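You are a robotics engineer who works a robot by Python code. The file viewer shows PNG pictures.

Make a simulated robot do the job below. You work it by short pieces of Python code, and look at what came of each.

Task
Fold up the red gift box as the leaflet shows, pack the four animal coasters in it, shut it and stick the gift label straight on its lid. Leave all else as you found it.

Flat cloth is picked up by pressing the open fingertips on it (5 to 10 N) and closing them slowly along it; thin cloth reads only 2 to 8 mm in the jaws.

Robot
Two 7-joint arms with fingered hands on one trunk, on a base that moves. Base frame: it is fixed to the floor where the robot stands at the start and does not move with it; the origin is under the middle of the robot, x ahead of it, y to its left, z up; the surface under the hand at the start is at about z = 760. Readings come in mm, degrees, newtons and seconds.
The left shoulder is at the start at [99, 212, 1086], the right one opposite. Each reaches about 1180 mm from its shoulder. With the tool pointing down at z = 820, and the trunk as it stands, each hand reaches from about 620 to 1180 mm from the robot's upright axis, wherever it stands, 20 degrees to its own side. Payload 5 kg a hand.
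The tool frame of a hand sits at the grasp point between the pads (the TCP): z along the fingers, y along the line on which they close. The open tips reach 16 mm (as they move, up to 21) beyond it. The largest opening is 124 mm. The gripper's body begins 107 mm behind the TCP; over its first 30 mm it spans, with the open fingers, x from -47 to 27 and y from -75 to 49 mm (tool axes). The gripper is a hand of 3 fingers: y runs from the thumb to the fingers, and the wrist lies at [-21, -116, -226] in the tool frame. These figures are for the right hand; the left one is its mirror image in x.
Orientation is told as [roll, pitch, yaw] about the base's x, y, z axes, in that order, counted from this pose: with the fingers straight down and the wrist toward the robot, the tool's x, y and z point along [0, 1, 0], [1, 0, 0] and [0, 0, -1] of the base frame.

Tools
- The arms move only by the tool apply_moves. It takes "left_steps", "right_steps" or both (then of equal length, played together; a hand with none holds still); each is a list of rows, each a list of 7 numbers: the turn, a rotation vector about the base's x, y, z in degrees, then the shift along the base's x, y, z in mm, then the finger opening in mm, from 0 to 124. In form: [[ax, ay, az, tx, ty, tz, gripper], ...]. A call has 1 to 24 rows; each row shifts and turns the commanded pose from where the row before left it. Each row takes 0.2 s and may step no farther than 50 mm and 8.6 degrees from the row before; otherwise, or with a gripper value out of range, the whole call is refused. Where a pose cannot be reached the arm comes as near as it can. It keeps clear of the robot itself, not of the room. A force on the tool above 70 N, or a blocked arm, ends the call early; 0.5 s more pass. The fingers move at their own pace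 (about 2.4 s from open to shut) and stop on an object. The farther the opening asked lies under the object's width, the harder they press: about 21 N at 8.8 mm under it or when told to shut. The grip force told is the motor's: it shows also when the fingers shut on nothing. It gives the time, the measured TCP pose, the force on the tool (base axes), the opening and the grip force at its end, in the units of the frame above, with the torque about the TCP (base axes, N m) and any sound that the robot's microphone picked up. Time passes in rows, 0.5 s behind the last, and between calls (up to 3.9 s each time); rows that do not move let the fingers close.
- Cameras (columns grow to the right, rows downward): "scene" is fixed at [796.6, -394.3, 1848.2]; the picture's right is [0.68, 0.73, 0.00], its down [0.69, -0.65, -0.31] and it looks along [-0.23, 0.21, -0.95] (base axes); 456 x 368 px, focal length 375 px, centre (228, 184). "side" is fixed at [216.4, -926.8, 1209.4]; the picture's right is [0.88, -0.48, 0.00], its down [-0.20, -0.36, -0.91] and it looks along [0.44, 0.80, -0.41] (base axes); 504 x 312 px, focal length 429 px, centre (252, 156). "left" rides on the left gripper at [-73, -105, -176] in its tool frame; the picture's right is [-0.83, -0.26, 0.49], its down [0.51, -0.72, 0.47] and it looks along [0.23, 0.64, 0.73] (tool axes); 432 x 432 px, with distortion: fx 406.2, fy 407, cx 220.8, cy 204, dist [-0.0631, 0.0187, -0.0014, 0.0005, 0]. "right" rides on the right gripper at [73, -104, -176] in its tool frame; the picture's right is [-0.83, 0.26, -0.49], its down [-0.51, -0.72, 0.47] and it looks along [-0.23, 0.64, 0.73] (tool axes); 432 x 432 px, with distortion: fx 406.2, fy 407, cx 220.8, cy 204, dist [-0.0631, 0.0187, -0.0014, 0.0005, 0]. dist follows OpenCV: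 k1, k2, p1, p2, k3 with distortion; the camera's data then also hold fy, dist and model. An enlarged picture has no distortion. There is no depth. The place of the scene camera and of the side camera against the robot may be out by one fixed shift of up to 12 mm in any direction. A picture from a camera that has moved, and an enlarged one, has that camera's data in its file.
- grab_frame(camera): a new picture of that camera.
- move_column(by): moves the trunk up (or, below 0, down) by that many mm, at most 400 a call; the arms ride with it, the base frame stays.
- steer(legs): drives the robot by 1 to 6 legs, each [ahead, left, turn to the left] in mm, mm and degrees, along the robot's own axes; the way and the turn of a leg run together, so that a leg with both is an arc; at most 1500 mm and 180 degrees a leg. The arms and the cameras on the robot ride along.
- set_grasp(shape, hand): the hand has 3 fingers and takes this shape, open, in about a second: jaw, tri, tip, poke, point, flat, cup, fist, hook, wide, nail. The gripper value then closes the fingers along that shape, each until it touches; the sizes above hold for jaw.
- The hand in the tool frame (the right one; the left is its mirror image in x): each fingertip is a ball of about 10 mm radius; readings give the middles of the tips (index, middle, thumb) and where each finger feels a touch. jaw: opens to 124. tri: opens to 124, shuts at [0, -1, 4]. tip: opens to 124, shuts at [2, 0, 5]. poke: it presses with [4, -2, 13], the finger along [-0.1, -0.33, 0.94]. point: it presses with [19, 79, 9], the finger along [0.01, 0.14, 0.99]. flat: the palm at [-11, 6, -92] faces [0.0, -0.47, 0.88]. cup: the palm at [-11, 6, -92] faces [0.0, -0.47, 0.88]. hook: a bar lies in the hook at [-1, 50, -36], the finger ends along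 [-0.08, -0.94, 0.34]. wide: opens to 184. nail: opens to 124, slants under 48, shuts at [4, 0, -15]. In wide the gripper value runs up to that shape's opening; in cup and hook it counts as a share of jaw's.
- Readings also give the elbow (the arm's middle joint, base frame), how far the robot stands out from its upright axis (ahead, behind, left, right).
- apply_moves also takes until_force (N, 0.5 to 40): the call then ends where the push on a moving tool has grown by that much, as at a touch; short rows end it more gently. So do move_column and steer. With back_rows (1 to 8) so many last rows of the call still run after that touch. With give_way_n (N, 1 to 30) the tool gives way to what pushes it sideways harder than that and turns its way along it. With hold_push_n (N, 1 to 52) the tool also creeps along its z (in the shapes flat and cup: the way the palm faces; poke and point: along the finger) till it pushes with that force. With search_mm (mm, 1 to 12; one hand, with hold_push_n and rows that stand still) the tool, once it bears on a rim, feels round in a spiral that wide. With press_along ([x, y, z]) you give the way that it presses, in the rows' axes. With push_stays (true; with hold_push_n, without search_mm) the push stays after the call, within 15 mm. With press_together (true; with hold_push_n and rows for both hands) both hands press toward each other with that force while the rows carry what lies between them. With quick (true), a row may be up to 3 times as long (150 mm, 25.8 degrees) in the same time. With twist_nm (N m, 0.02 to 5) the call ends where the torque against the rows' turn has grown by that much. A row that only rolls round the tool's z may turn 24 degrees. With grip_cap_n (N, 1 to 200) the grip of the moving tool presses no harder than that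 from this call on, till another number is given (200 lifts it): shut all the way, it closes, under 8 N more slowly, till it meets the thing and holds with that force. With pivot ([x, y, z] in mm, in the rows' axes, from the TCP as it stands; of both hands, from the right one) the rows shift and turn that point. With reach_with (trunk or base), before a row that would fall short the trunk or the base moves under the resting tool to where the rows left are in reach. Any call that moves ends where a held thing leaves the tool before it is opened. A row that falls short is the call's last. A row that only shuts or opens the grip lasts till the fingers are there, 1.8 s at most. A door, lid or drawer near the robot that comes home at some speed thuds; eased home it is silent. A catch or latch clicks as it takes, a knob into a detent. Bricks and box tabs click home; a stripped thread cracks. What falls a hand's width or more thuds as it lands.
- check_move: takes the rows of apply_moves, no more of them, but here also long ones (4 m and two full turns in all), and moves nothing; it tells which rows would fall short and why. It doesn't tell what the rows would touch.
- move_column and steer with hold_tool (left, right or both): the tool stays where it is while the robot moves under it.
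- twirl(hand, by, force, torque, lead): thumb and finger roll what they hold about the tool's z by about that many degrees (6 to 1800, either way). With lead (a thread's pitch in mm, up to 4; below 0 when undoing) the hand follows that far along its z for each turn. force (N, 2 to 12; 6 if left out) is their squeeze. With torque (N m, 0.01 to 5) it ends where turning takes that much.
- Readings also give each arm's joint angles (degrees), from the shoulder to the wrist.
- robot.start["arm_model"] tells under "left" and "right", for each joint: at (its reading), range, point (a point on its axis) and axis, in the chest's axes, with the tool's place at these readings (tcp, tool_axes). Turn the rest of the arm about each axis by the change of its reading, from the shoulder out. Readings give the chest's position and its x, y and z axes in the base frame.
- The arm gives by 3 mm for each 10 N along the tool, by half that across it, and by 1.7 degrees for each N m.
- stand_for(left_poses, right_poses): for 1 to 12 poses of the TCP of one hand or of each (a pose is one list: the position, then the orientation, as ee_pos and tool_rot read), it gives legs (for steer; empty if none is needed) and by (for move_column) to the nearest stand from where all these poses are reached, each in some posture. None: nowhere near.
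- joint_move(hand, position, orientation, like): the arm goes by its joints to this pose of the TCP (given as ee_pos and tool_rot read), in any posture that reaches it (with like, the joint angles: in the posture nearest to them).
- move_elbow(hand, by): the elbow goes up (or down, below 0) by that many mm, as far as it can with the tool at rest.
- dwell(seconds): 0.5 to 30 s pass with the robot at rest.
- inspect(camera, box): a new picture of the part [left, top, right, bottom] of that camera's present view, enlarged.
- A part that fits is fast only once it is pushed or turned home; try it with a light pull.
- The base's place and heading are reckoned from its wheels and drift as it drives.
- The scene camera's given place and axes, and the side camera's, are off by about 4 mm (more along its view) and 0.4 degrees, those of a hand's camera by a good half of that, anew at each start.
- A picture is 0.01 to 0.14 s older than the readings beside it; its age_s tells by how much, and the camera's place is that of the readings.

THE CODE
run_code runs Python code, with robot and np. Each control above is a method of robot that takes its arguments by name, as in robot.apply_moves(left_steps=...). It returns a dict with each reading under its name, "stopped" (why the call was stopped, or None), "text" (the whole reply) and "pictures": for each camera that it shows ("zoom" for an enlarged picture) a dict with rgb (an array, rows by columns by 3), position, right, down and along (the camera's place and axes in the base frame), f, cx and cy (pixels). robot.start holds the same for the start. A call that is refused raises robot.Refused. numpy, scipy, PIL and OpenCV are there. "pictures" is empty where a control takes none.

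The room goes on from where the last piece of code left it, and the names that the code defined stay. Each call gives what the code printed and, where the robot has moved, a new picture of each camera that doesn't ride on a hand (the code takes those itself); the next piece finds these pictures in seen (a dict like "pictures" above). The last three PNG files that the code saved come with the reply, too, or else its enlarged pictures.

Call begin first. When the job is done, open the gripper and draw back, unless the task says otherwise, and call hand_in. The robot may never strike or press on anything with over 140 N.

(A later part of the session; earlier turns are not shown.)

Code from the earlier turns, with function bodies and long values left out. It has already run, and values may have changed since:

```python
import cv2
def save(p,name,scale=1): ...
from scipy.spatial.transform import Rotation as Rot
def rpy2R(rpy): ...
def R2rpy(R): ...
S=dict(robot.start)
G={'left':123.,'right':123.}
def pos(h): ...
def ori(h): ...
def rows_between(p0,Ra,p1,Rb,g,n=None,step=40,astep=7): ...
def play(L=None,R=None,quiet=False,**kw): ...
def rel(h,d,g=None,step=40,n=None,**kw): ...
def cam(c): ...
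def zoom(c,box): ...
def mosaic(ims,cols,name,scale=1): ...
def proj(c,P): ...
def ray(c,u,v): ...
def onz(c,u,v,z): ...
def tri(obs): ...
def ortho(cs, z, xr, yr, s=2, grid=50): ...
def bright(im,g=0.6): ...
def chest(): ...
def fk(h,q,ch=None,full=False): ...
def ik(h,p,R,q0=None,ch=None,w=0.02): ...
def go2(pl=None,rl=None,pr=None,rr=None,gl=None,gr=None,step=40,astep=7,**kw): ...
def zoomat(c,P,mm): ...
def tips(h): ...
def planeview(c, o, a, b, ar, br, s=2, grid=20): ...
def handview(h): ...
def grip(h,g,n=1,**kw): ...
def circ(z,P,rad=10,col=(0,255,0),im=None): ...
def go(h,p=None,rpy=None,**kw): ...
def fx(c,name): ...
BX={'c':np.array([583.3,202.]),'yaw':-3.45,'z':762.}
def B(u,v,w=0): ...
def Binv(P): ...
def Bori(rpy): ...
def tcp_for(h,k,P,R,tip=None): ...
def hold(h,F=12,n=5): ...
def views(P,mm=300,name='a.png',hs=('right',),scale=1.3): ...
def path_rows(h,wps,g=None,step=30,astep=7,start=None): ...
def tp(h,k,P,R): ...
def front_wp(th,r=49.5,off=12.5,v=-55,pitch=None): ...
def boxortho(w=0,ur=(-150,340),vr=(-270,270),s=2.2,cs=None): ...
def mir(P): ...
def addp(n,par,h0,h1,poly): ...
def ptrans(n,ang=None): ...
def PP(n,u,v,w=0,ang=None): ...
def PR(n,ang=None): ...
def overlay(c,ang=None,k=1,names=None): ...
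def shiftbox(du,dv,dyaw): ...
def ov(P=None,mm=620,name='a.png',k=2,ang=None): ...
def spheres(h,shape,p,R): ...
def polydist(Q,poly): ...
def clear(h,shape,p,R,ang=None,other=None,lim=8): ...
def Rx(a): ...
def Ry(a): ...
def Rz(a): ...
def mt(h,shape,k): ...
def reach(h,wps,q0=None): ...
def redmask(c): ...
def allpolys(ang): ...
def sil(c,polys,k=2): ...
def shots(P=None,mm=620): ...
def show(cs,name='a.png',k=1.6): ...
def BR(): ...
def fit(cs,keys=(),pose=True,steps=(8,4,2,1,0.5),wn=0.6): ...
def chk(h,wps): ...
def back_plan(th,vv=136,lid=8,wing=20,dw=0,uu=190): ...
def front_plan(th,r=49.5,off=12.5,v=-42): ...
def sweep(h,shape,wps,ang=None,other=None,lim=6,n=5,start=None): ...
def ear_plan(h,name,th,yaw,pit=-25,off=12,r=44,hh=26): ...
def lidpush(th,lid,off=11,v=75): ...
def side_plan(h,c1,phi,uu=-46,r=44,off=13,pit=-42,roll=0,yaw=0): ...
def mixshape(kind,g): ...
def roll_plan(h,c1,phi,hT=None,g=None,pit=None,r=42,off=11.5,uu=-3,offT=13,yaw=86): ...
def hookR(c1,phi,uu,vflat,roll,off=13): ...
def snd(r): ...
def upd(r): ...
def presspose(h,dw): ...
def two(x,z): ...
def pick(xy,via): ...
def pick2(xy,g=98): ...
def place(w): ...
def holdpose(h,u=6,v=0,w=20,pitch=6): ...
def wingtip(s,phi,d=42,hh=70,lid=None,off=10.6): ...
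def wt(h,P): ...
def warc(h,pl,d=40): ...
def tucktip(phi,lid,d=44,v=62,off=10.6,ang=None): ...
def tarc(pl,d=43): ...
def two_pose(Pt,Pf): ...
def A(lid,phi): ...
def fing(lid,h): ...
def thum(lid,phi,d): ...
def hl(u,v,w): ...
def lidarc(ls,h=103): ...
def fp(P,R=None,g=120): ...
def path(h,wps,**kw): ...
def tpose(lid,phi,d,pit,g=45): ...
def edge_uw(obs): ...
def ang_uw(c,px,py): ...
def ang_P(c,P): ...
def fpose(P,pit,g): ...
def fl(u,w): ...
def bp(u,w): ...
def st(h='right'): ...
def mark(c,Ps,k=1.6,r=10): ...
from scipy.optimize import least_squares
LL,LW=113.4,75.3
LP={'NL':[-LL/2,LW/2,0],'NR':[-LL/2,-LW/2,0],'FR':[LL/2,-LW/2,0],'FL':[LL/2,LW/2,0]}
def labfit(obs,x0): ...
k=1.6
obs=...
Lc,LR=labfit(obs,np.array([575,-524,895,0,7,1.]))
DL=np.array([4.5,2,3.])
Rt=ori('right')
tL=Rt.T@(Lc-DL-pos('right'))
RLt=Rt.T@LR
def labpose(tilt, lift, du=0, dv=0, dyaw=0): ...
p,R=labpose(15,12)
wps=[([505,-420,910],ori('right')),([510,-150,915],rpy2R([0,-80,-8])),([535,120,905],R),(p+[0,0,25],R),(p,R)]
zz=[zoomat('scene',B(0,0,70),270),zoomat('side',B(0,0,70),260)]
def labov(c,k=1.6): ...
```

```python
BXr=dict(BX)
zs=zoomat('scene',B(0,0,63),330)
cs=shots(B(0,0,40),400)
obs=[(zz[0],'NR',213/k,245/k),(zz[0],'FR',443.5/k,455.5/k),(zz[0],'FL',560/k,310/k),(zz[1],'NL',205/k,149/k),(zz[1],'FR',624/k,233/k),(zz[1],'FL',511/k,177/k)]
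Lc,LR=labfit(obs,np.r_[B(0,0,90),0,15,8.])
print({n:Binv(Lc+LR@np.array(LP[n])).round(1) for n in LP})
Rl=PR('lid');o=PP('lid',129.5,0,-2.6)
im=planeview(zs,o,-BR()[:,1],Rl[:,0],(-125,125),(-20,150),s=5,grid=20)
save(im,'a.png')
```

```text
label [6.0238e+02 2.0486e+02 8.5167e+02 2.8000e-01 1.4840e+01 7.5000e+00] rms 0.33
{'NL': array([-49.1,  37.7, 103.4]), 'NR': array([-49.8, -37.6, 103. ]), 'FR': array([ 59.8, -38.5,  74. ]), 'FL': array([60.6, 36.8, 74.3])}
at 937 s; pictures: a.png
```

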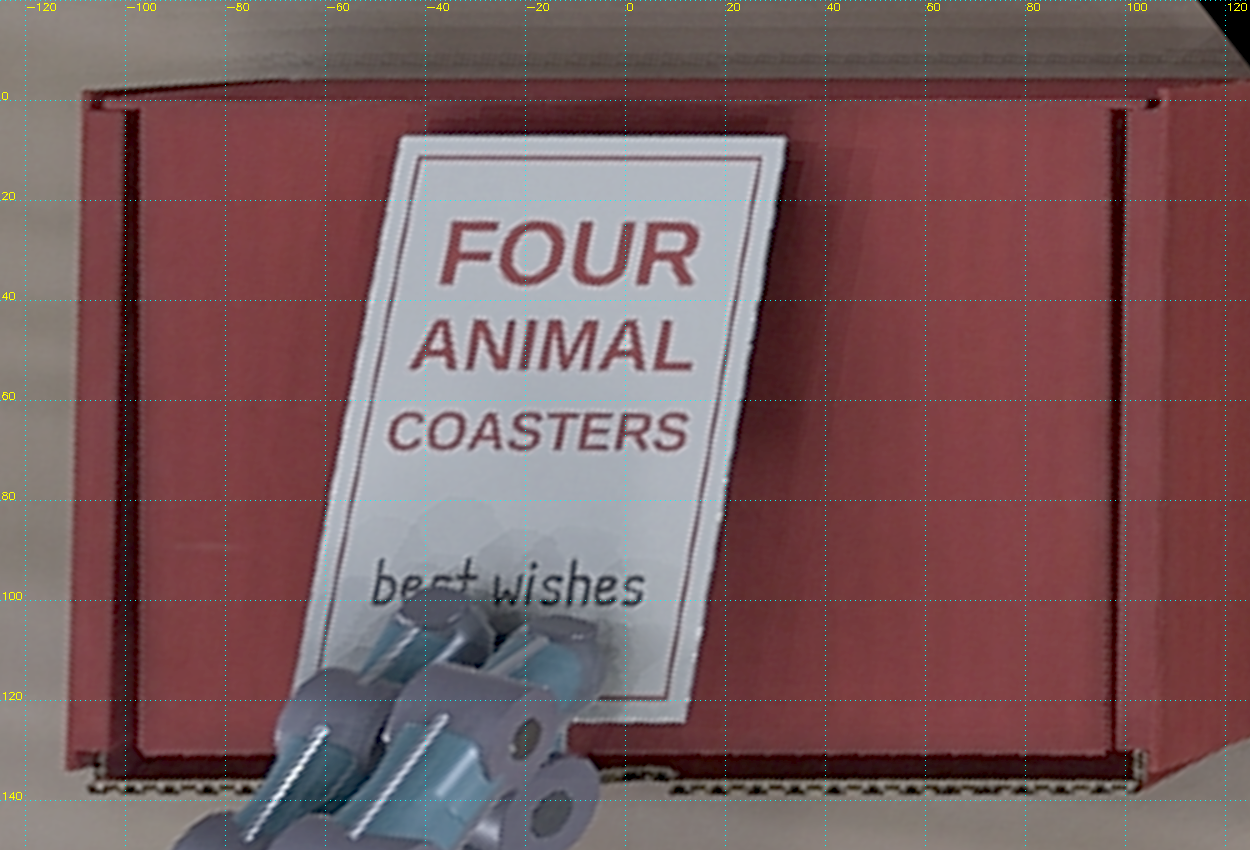

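```python
d=BR()@np.array([-1.8,0.9,-10.0])
r=rel('right',d,n=5,quiet=True);st();print(r.get('right_touch'))
zz=[zoomat('scene',B(5,0,70),180),zoomat('side',B(5,0,70),180)]
mosaic([cv2.resize(bright(c),None,fx=1.6,fy=1.6) for c in zz],2,'a.png')
RH=Bori([0,0,-55])
oth=('right','jaw0',pos('right'),ori('right'))
wps=[hl(45,90,150),hl(51,0,110),hl(51,0,84)]
chk('left',wps);sweep('left','point',wps+[hl(51,0,73)],lim=25,other=oth)
```

```text
[554.9 199.  854.3] [-9.7, -77.7, 5.2] [51.8, 12.6, -43.4, 106.6, -84.2, -48.2, 83.1] [15.4, -120.7, 670.6]
[[7.5, -0.1, 3.8], [-14.8, 1.0, 3.6], [0.9, 0.2, 3.4]]
every row is in reach
left fingertips at the last pose, as now bent (base frame): [[647.0, 214.0, 846.0], [612.0, 299.0, 916.0], [616.0, 240.0, 879.0]]
  seg 2 0.6 ix2/lid:23
  seg 2 0.8 ix2/lid:18 ix2/back:21
  seg 2 1.0 ix2/lid:13 ix2/back:17
  seg 3 0.2 ix2/lid:10 ix2/back:15
  seg 3 0.4 ix2/lid:8 ix2/back:13
  seg 3 0.6 ix2/lid:6 ix2/back:12
  seg 3 0.8 ix2/lid:4 ix2/back:10 ix1/lid:24
  seg 3 1.0 ix2/lid:2 ix2/back:9 ix1/lid:22
at 938 s; pictures: scene, side, a.png
```

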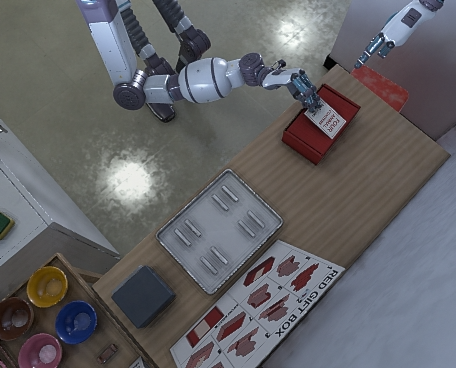

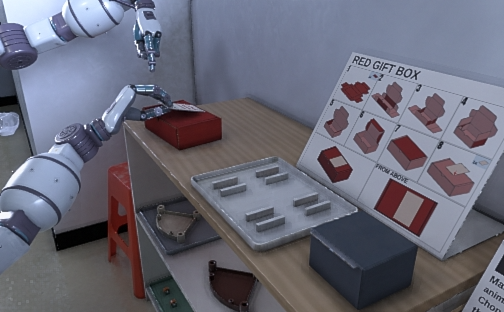

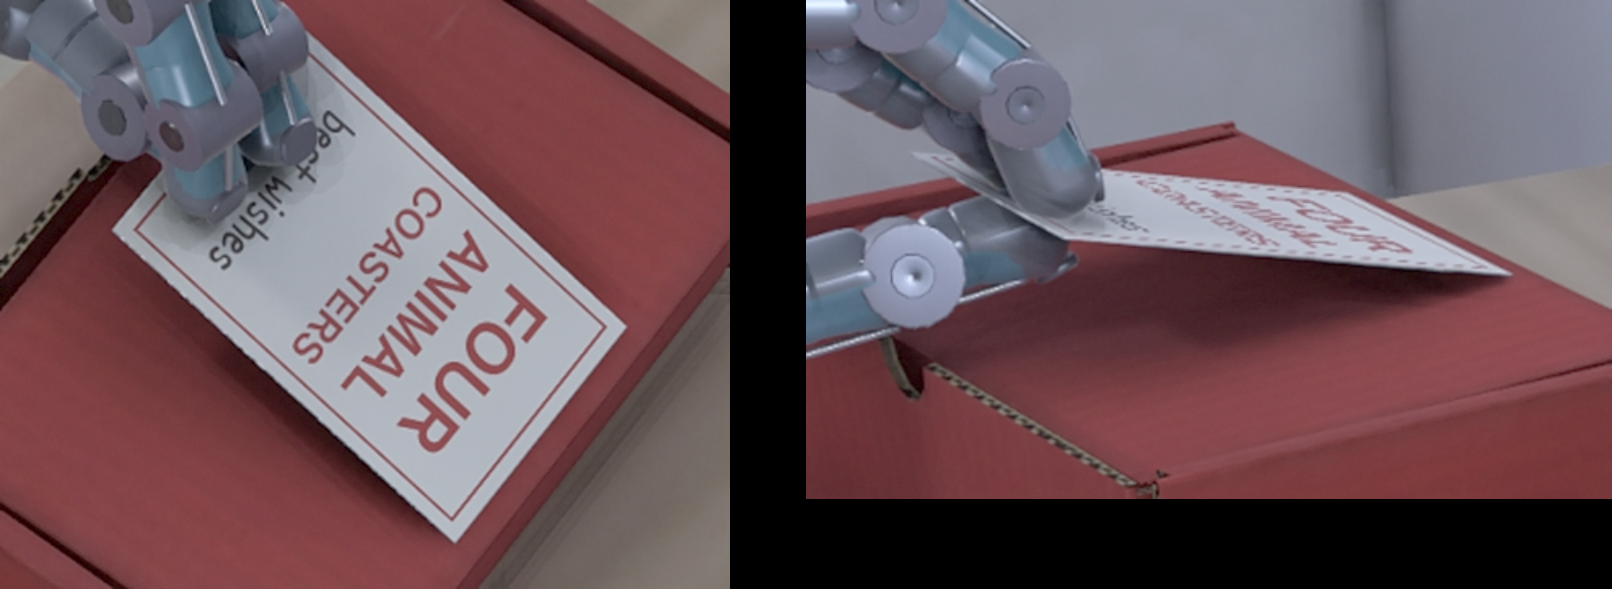

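```python
obs=[(zz[0],'NR',112/k,232/k),(zz[0],'FR',456/k,543/k),(zz[0],'FL',627.5/k,326/k),(zz[1],'NL',104/k,153/k),(zz[1],'FR',706/k,275/k),(zz[1],'FL',537/k,192/k)]
Lc,LR=labfit(obs,np.r_[B(0,0,80),0,15,8.])
print({n:Binv(Lc+LR@np.array(LP[n])).round(1) for n in LP})
for w_ in wps: path('left',[w_],quiet=True,step=25)
st('left');print(Binv(tips('left')[0]).round(1))
zz=[zoomat('scene',B(30,0,70),150),zoomat('side',B(30,0,70),150),zoomat('left',B(40,0,70),170)]
mosaic([mark(c,tips('left')[:1],r=9) for c in zz],2,'a.png')
```

```text
label [6.0262e+02 2.0459e+02 8.4146e+02 3.5000e-01 1.5230e+01 8.0800e+00] rms 0.48
{'NL': array([-49.1,  36.9,  93.6]), 'NR': array([-49.1, -38.4,  93.1]), 'FR': array([ 60.3, -38.3,  63.3]), 'FL': array([60.3, 37. , 63.8])}
[607.4 284.1 845.5] [-0.2, 0.1, -47.0] [91.8, 33.1, -44.6, 91.0, 65.1, -76.6, -6.2] [210.6, 626.0, 912.5]
[51.1  3.9 82.8]
at 942 s; pictures: scene, side, a.png
```

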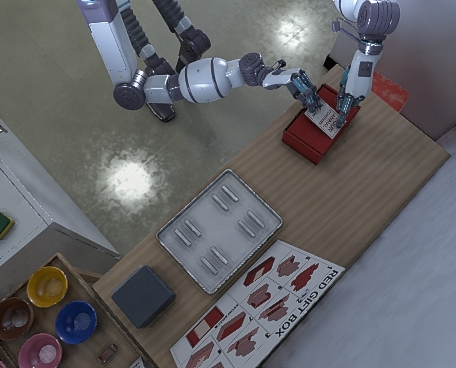

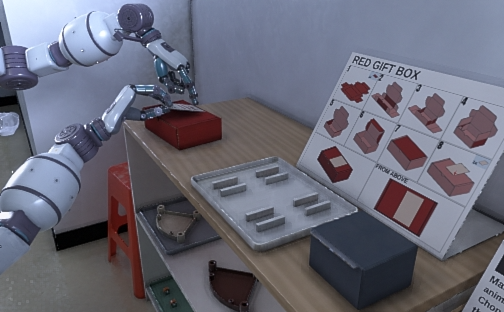

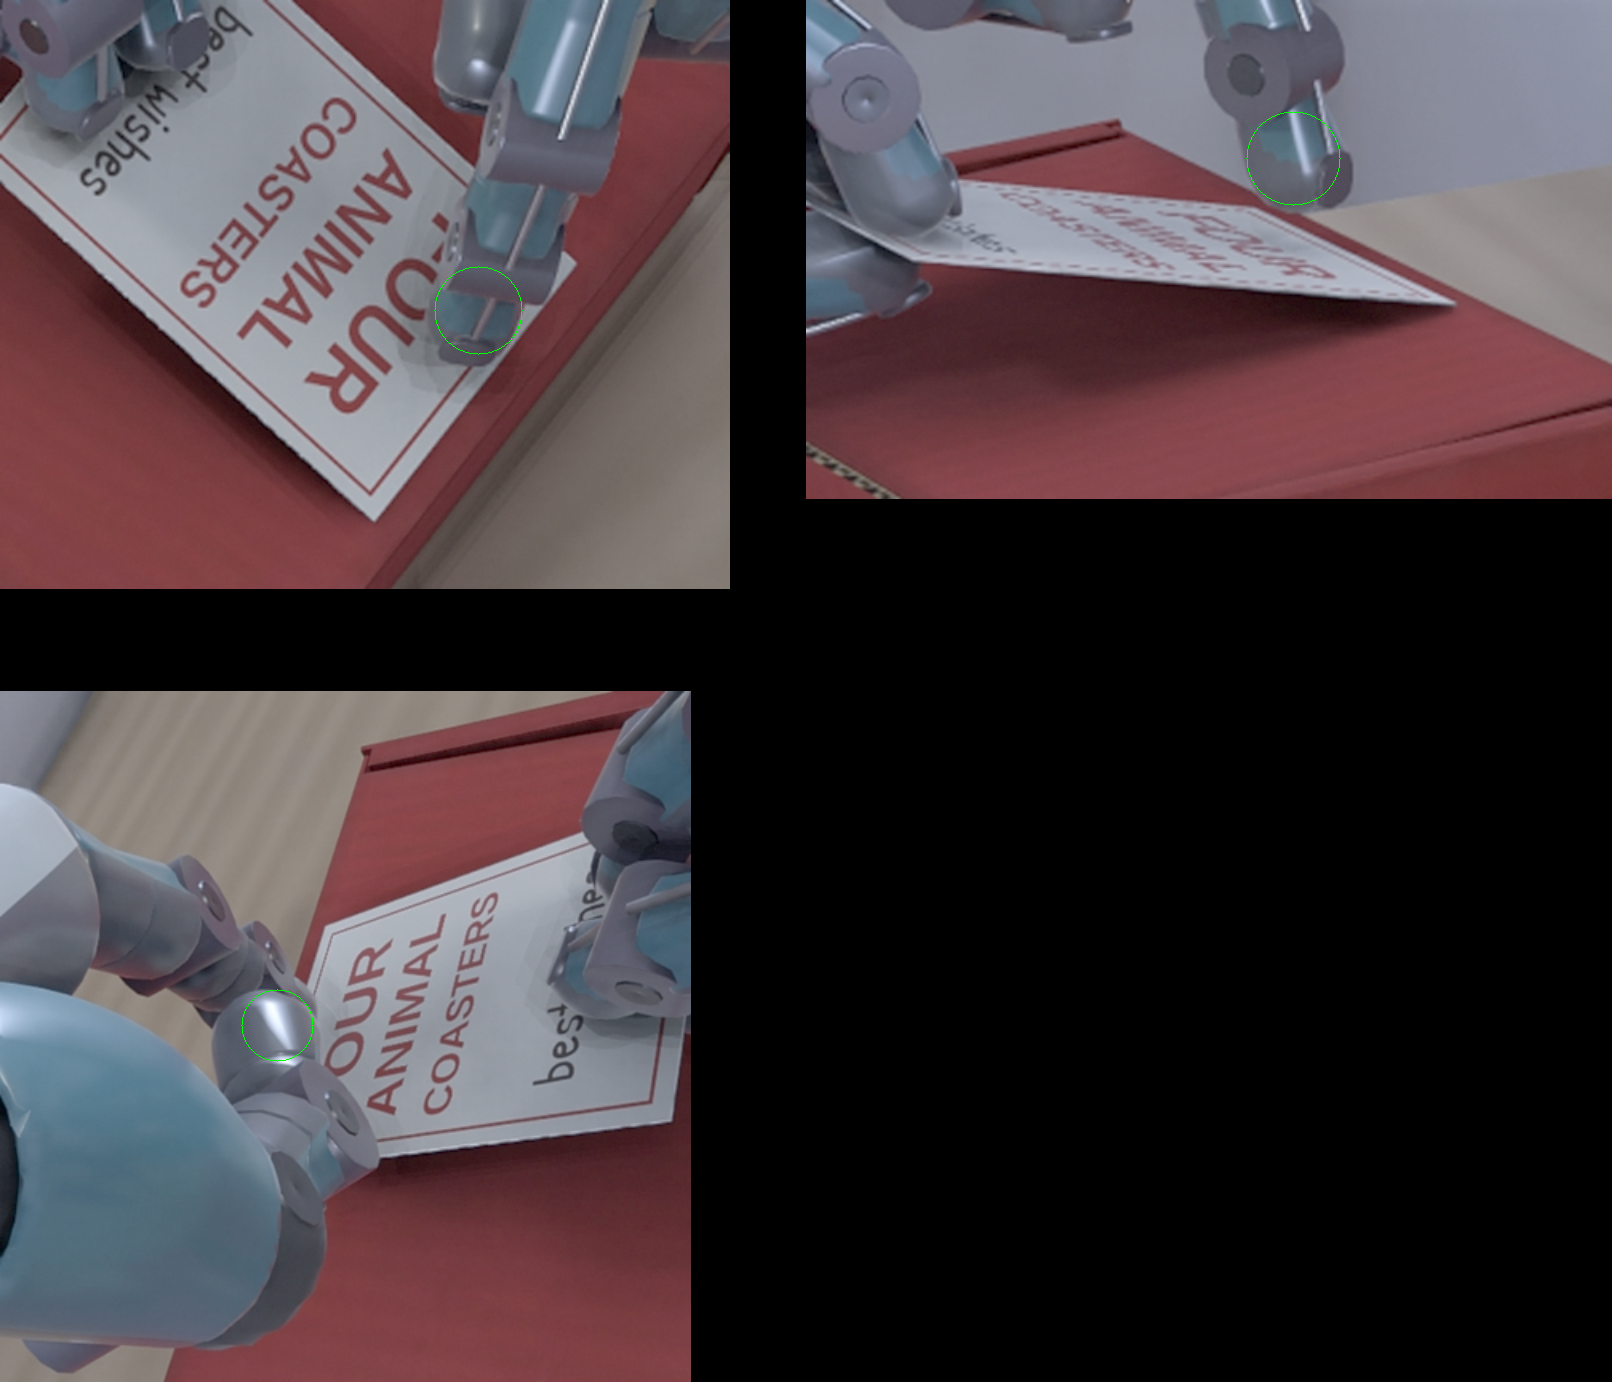

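```python
rel('right',BR()@np.array([-1.8,0.5,0]),n=2,quiet=True)
rel('right',[0,0,-1.8],n=2,quiet=True);st()
r=path('left',[hl(50.5,0,80),hl(50.5,0,70)],step=1,until_force=1.5,quiet=True);print(Binv(tips('left')[0]).round(1),r['stopped'],r.get('left_touch'))
r=hold('left',3,5);print(Binv(tips('left')[0]).round(1),r.get('right_touch'))
zz=[zoomat('scene',B(5,0,70),180),zoomat('side',B(5,0,70),180)]
mosaic([cv2.resize(bright(c),None,fx=1.6,fy=1.6) for c in zz],2,'a.png')
```

```text
[553.8 198.5 852.4] [-9.8, -77.7, 5.2] [51.6, 12.7, -43.4, 106.7, -84.4, -48.3, 83.2] [15.1, -117.4, 670.1]
[49.7  2.8 73.8] stopped in row 14 (left hand): the force on the tool changed by as much as was asked; the commanded pose now lies on the row's line, as far along as the tool got [[-21.3, 75.5, 8.1], None, None]
t=947.7 stop=None
 left p=[606.7, 282.9, 834.8] rot=[0.3, -0.3, -47.1] F=[1.5, 0.4, 1.2] T=[-0.18, -0.04, 0.02] w=119.0 ff=0.0
  +left_mean force: [0.47, 0.36, 1.56]
  +left_still pressing with: 3
  +left_touch: [[-22.4, 78.4, 6.7], None, None]
  +right_mean force: [-0.39, -0.16, -0.23]
  +right_touch: [[8.9, 0.0, 3.9], [-15.7, -0.1, 4.0], [-0.2, 0.5, 3.3]]
  +left joints allow a turn about the tool's z of: [160.0, -170.0]
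[48.   1.4 73.1] [[8.9, 0.0, 3.9], [-15.7, -0.1, 4.0], [-0.2, 0.5, 3.3]]
at 948 s; pictures: scene, side, a.png
```

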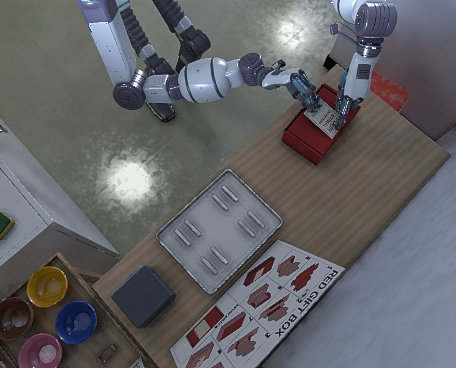

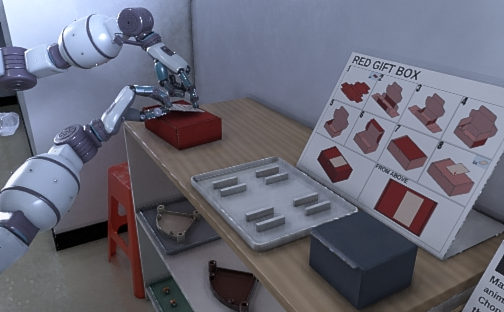

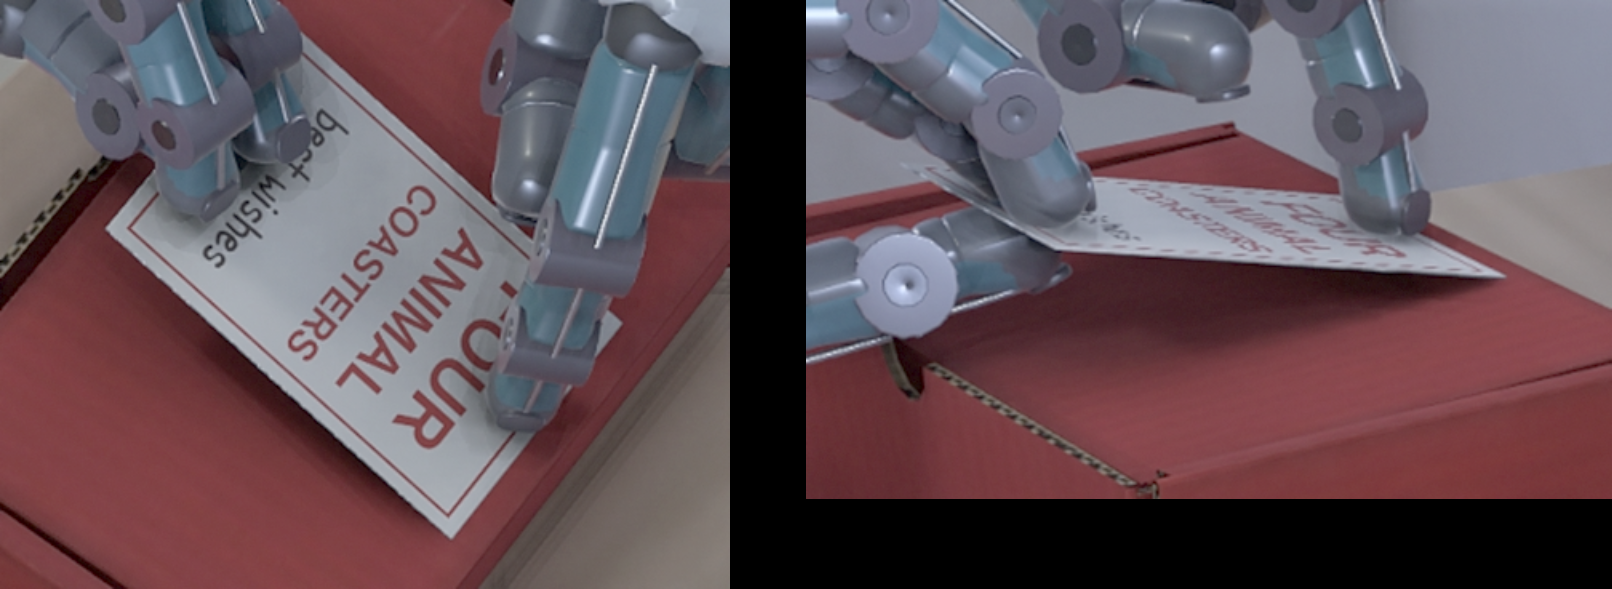

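```python
r=rel('right',[0,0,2.5],g=8,n=2,quiet=True);grip('right',8,3,quiet=True);print(S['right_gripper_width'],Binv(tips('right')).round(1),S['right_force'])
r=rel('right',BR()@np.array([-14,0,0]),n=7,quiet=True);print(r['stopped'],S['right_force'],Binv(tips('left')[0]).round(1))
z0=zoomat('side',B(5,0,70),180)
r=rel('right',BR()@np.array([-22,0,1]),n=11,quiet=True);print(r['stopped'],S['right_force'],Binv(tips('left')[0]).round(1),S['left_force'])
zz=[z0,zoomat('side',B(5,0,70),180),zoomat('scene',B(0,0,63),300)]
mosaic([cv2.resize(bright(c),None,fx=1.6,fy=1.6) for c in zz],2,'a.png')
```

```text
6.1 [[-36.6   9.1 101.9]
 [-42.8 -14.7 103.2]
 [-45.3   0.2  78.3]] [-0.2, -0.5, 0.6]
None [0.2, 0.2, -0.7] [49.3  2.1 73.1]
None [-0.3, 0.9, 1.1] [50.9  1.8 70.8] [0.3, -0.2, 3.2]
at 954 s; pictures: scene, side, a.png
```

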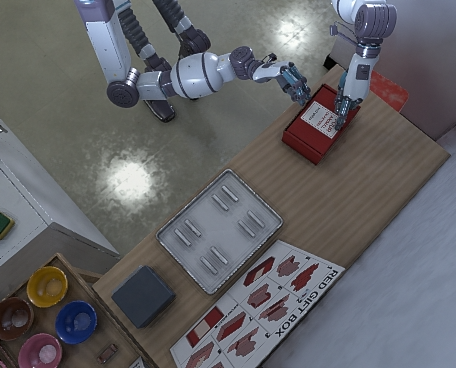

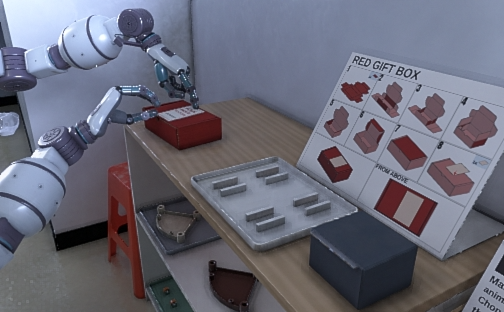

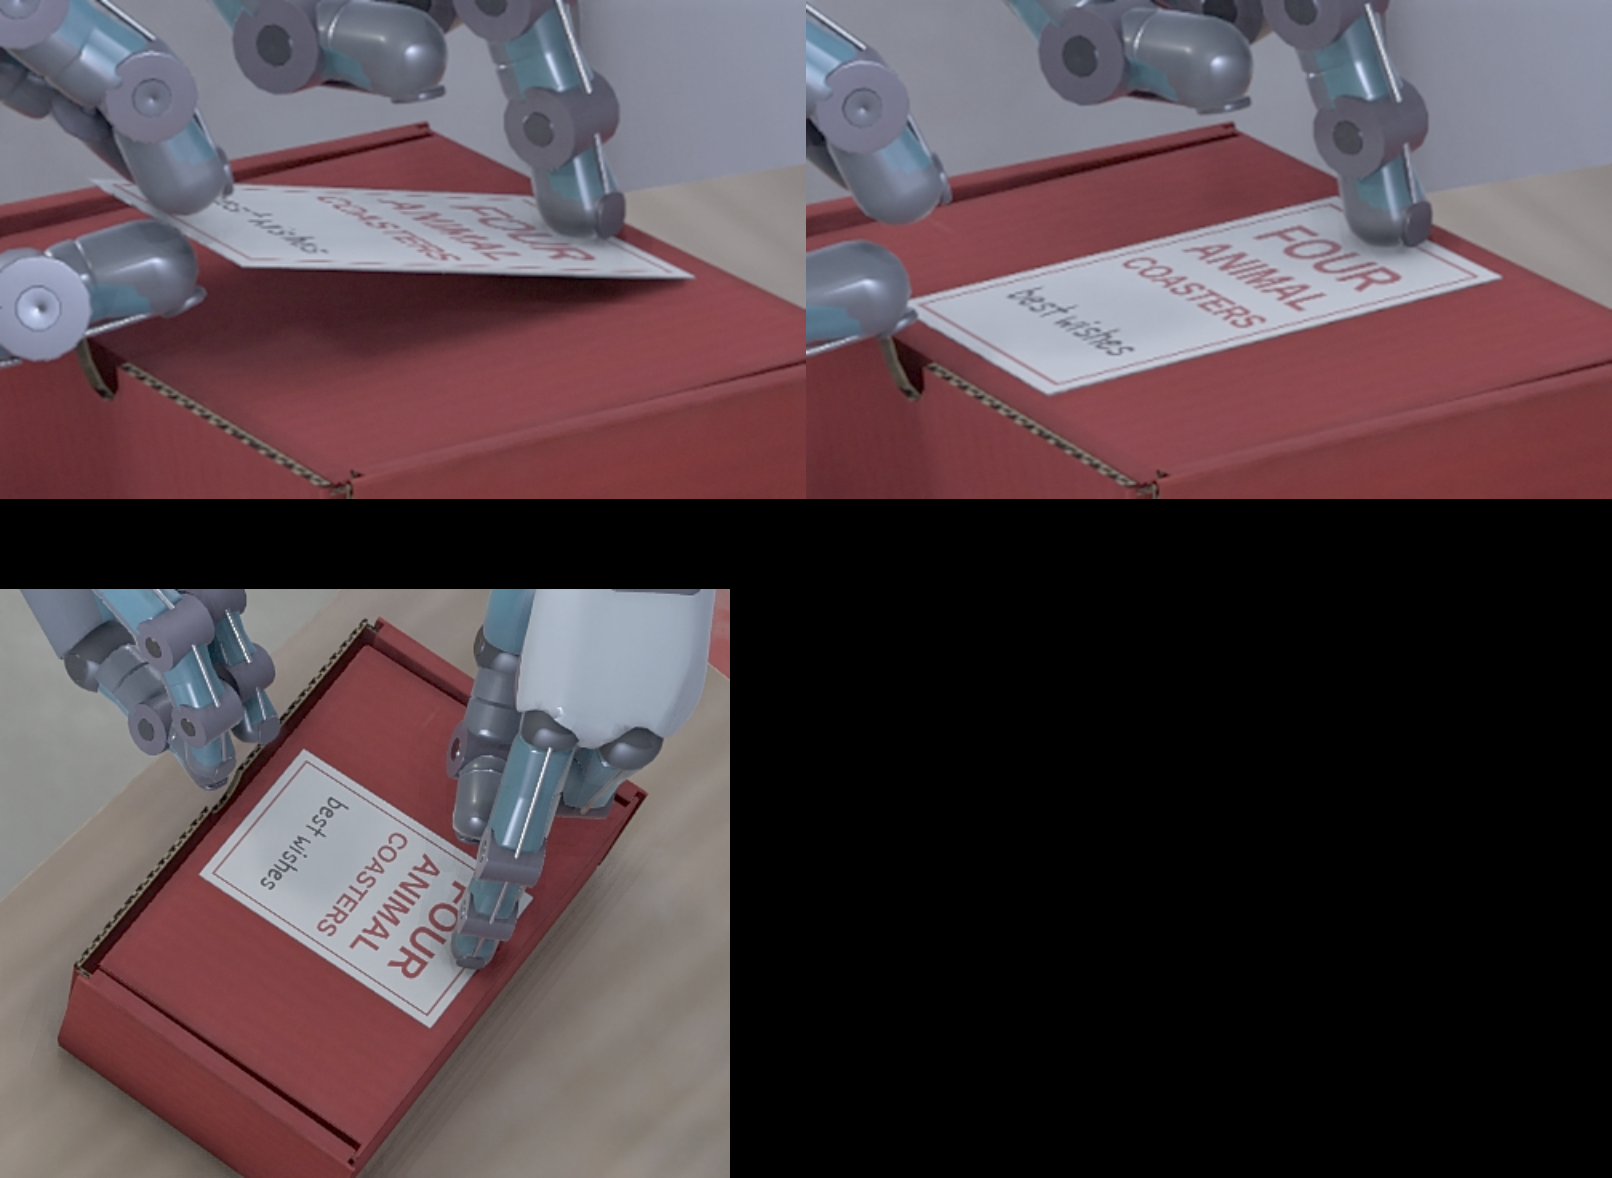

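```python
Rr=ori('right');path('right',[(pos('right')+[-40,-10,25],Rr,30),([470,-60,920],rpy2R([0,-70,-4]),60)],quiet=True);st()
def lidw(u): return 62.8+(u-61)*(62.8-58.5)/124
def dab(u,v,F=8,first=False):
    if not first:
        path('left',[hl(u,v-1.5,lidw(u)+17)],quiet=True,step=20)
        r=path('left',[hl(u,v-1.5,lidw(u)+5)],step=2,until_force=1.5,quiet=True)
    r=play(L=[[0]*7]*10,hold_push_n=F,press_along=[0,0,-1],quiet=True)
    print((u,v),Binv(tips('left')[0]).round(1),S['left_force'],r['stopped'])
    rel('left',[0,0,9],n=3,quiet=True);rel('left',[0,0,10],n=1,quiet=True)
dab(50,0,first=True)
dab(2,0,10)
zs=zoomat('scene',B(0,0,63),330)
save(planeview(zs,PP('lid',129.5,0,-2.6),-BR()[:,1],PR('lid')[:,0],(-125,125),(-20,150),s=4,grid=20),'a.png')
```

```text
[471.9 -61.6 918.8] [0.0, -69.8, -4.0] [37.8, 41.8, -22.1, 133.0, -50.4, -46.7, 76.5] [-97.2, -349.5, 753.5]
(50, 0) [49.9  0.8 70.5] [-1.5, 1.1, 6.9] None
(2, 0) [-1.3 -0.9 68.6] [-0.2, -0.9, 10.6] None
at 968 s; pictures: scene, side, a.png
```

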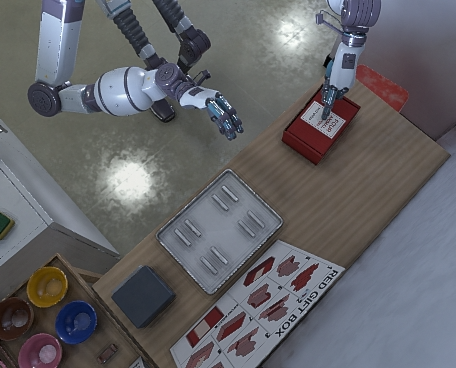

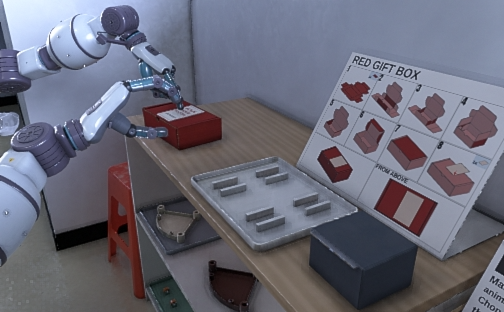

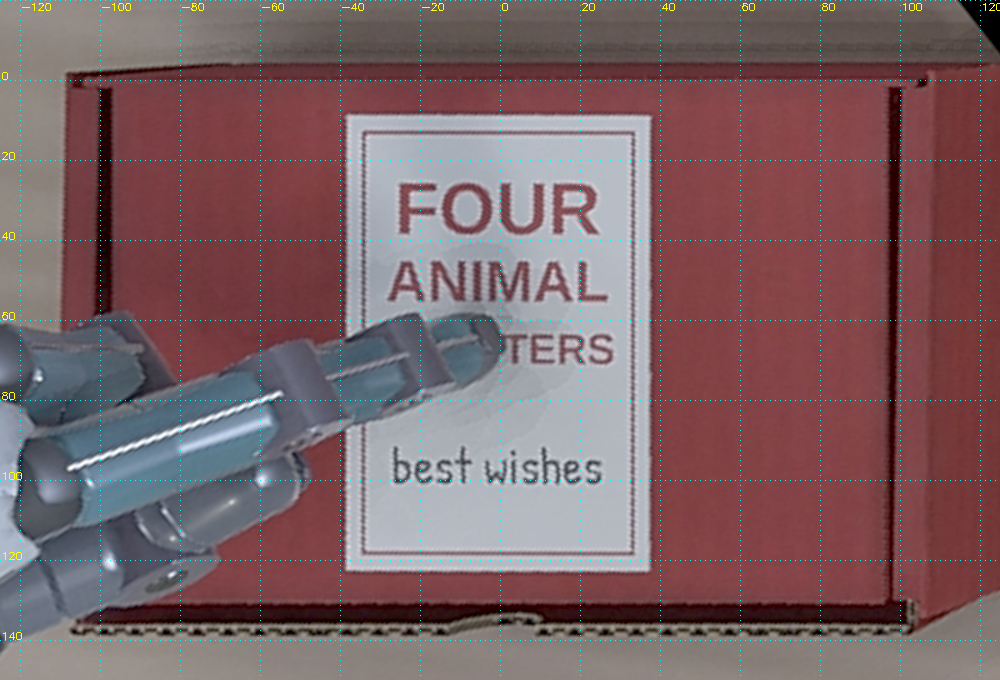

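```python
for u,v in ((-43,0),(-43,26),(-43,-26),(2,-26),(47,-26),(47,26),(2,26)): dab(u,v,8)
path('left',[hl(0,40,130),hl(-40,190,170)],quiet=True)
zs=zoomat('scene',B(0,0,63),330)
save(planeview(zs,PP('lid',129.5,0,-2.6),-BR()[:,1],PR('lid')[:,0],(-125,125),(-20,150),s=4,grid=20),'a.png')
mosaic([cv2.resize(bright(c),None,fx=1.6,fy=1.6) for c in (zoomat('side',B(0,0,40),300),cam('left'))],2,'b.png')
```

```text
(-43, 0) [-42.6  -1.6  67.4] [-0.7, 2.8, 7.3] None
(-43, 26) [-42.8  25.2  65.9] [-1.3, 1.6, 8.6] None
(-43, -26) [-42.3 -27.9  68.7] [-1.5, 0.6, 7.2] None
(2, -26) [  0.1 -28.6  69.2] [-3.0, 0.9, 7.5] None
(47, -26) [ 44.8 -24.8  69.3] [0.5, 0.3, 7.1] None
(47, 26) [47.8 24.3 71.1] [0.1, 1.8, 6.6] None
(2, 26) [ 3.3 25.5 69.8] [-0.3, 1.7, 7.6] None
at 1019 s; pictures: scene, side, a.png, b.png
```

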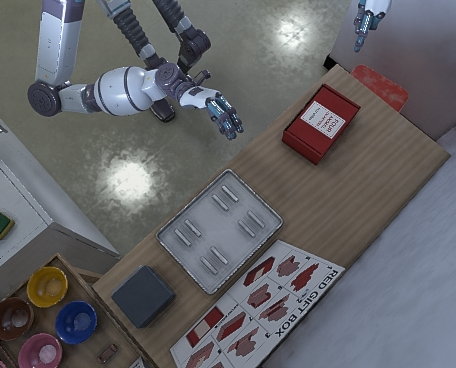

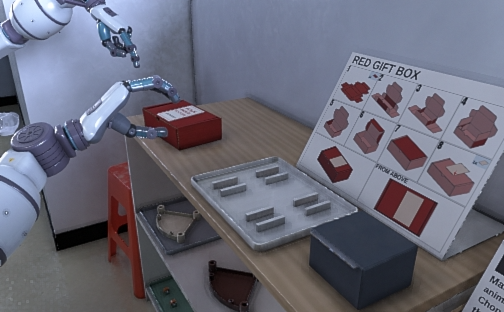

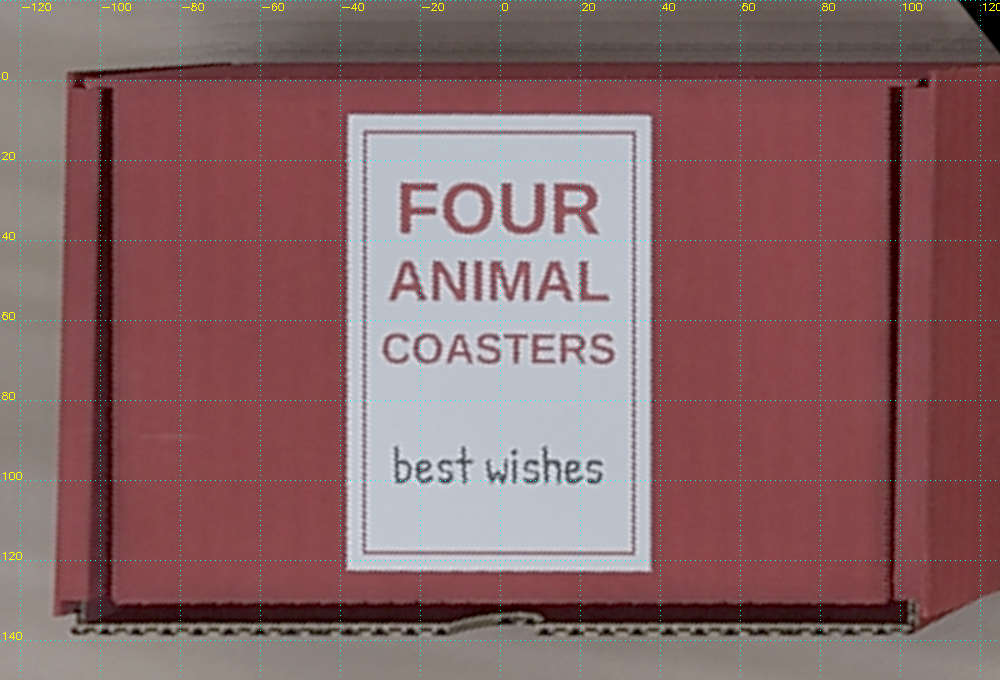

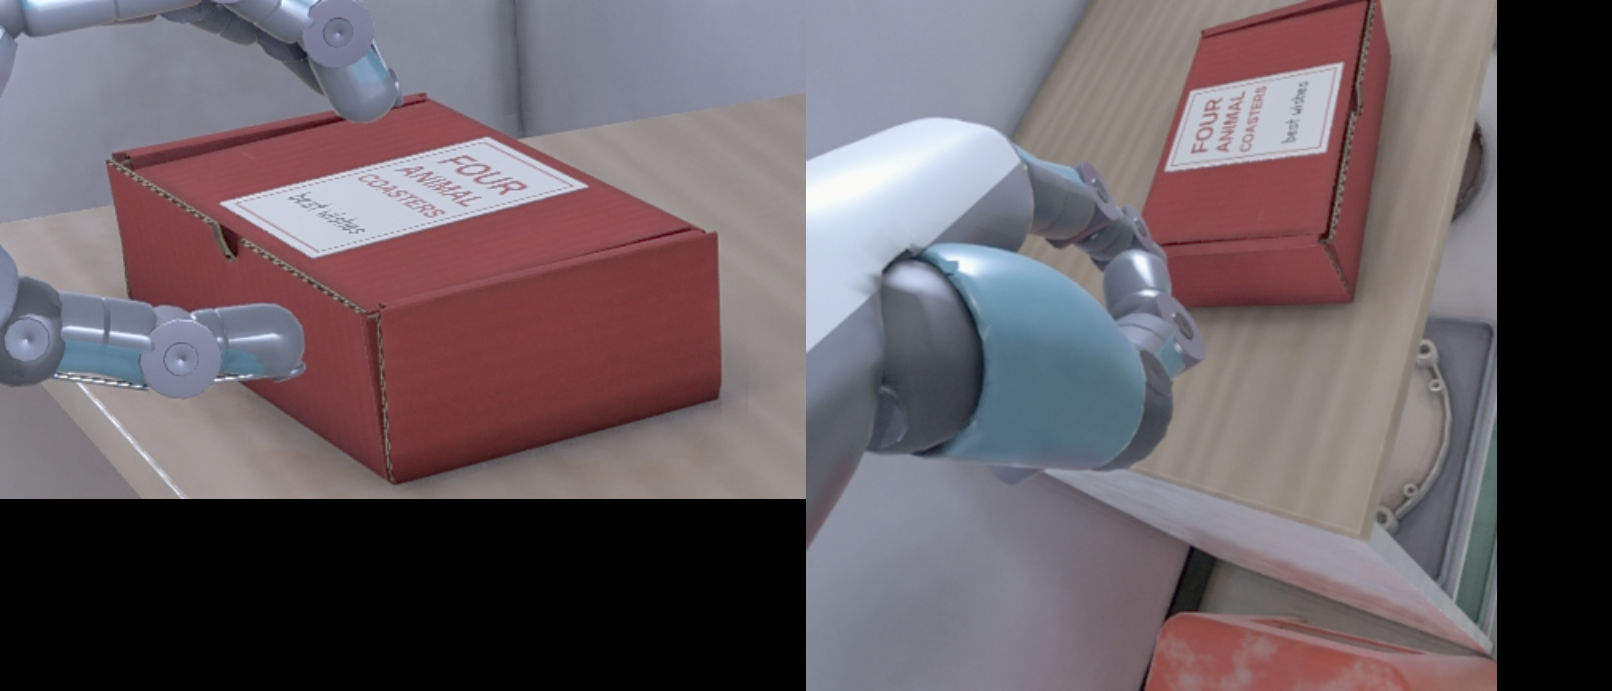

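```python
r=upd(robot.set_grasp(shape='jaw',hand='left'));G['left']=120
go2(pos('left')+[-50,30,70],None,[450,-150,1000],[0,-50,-4],gl=120,gr=120,quiet=True)
st('left');st('right')
r=upd(robot.dwell(seconds=15));print(S['left_gripper_width'],S['right_gripper_width'],S['left_mean force'],S['right_mean force'])
zz=[zoomat('side',B(0,0,40),300),zoomat('scene',B(0,0,60),330),fx(cam('scene'),'scene'),robot.start['pictures']['scene']]
mosaic([cv2.resize(bright(c),None,fx=1.5,fy=1.5) for c in zz],2,'a.png')
```

```text
[ 442.1  486.7 1004.1] [-0.2, 0.4, -47.4] [86.3, 58.2, -24.5, 111.3, 86.7, -89.1, -6.8] [77.2, 785.9, 978.1]
[ 449.6 -149.1 1001.1] [0.0, -50.0, -3.9] [45.3, 67.4, -11.3, 141.4, -0.3, -60.4, 68.2] [-73.8, -477.7, 934.5]
118.2 118.2 [-0.01, -0.06, -0.01] [-0.02, 0.02, -0.01]
at 1037 s; pictures: scene, side, a.png
```

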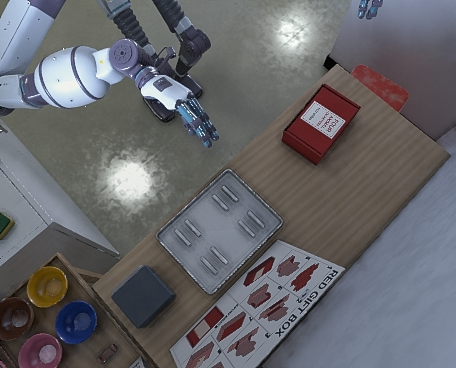

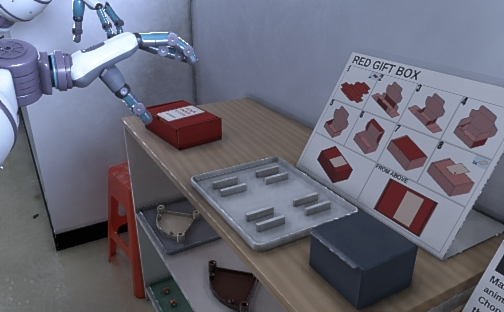

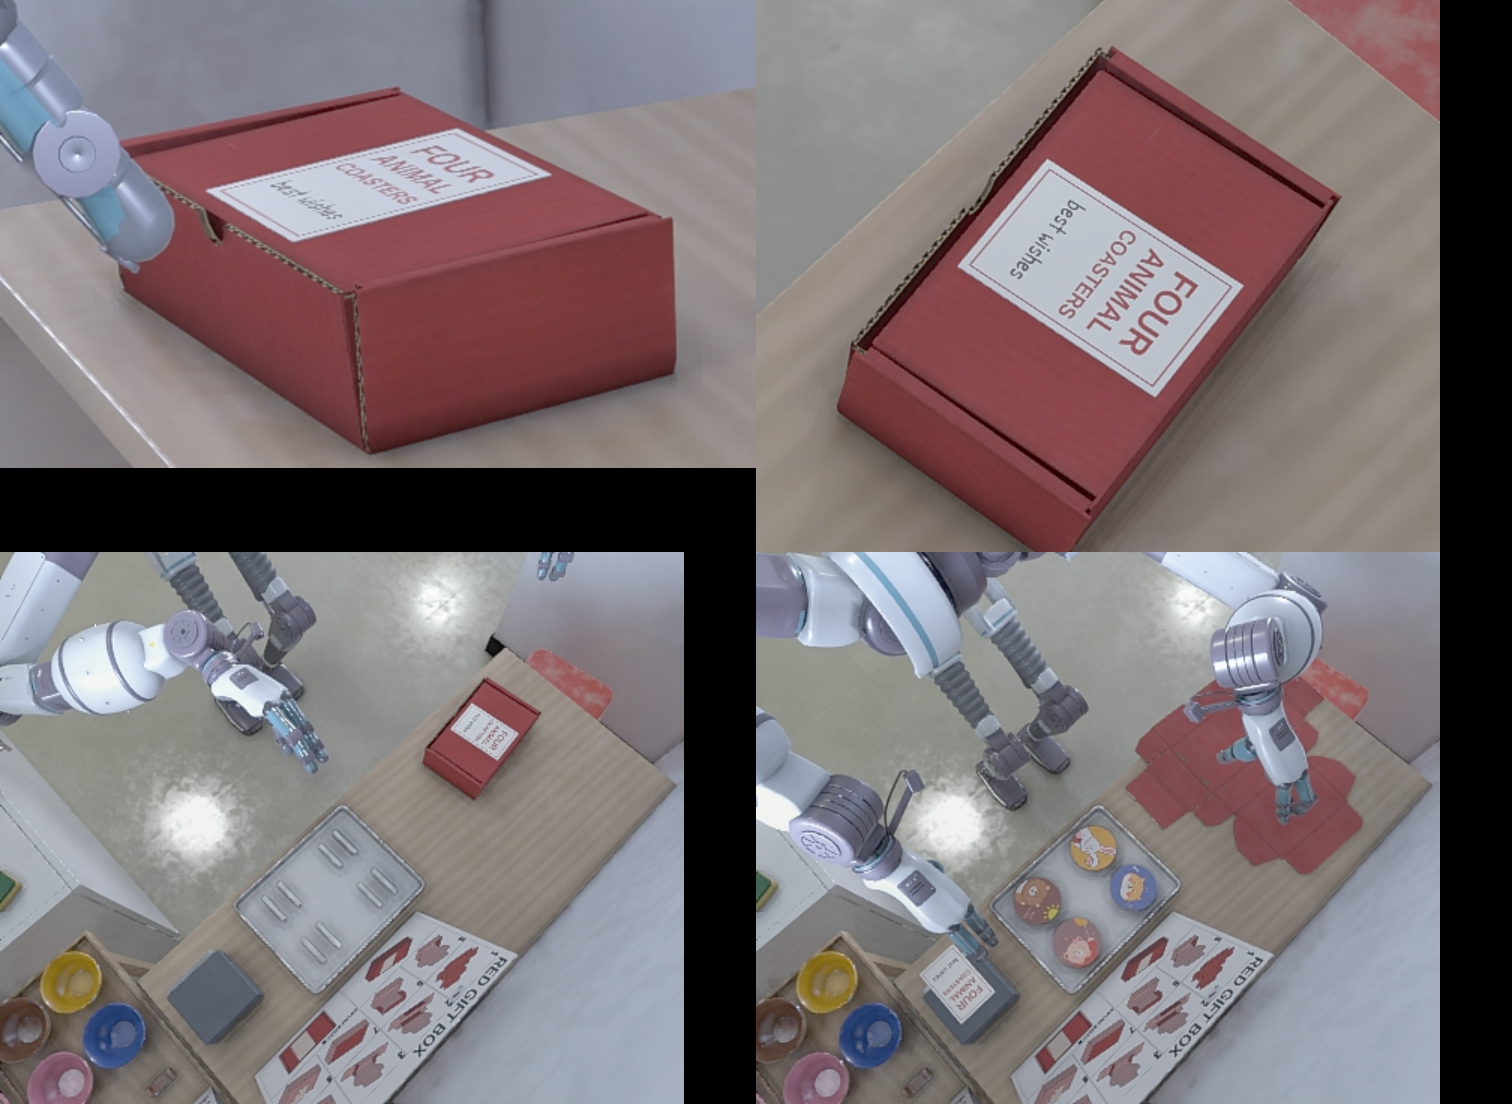

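Request:
hand_in()

```text
Handed in.
```

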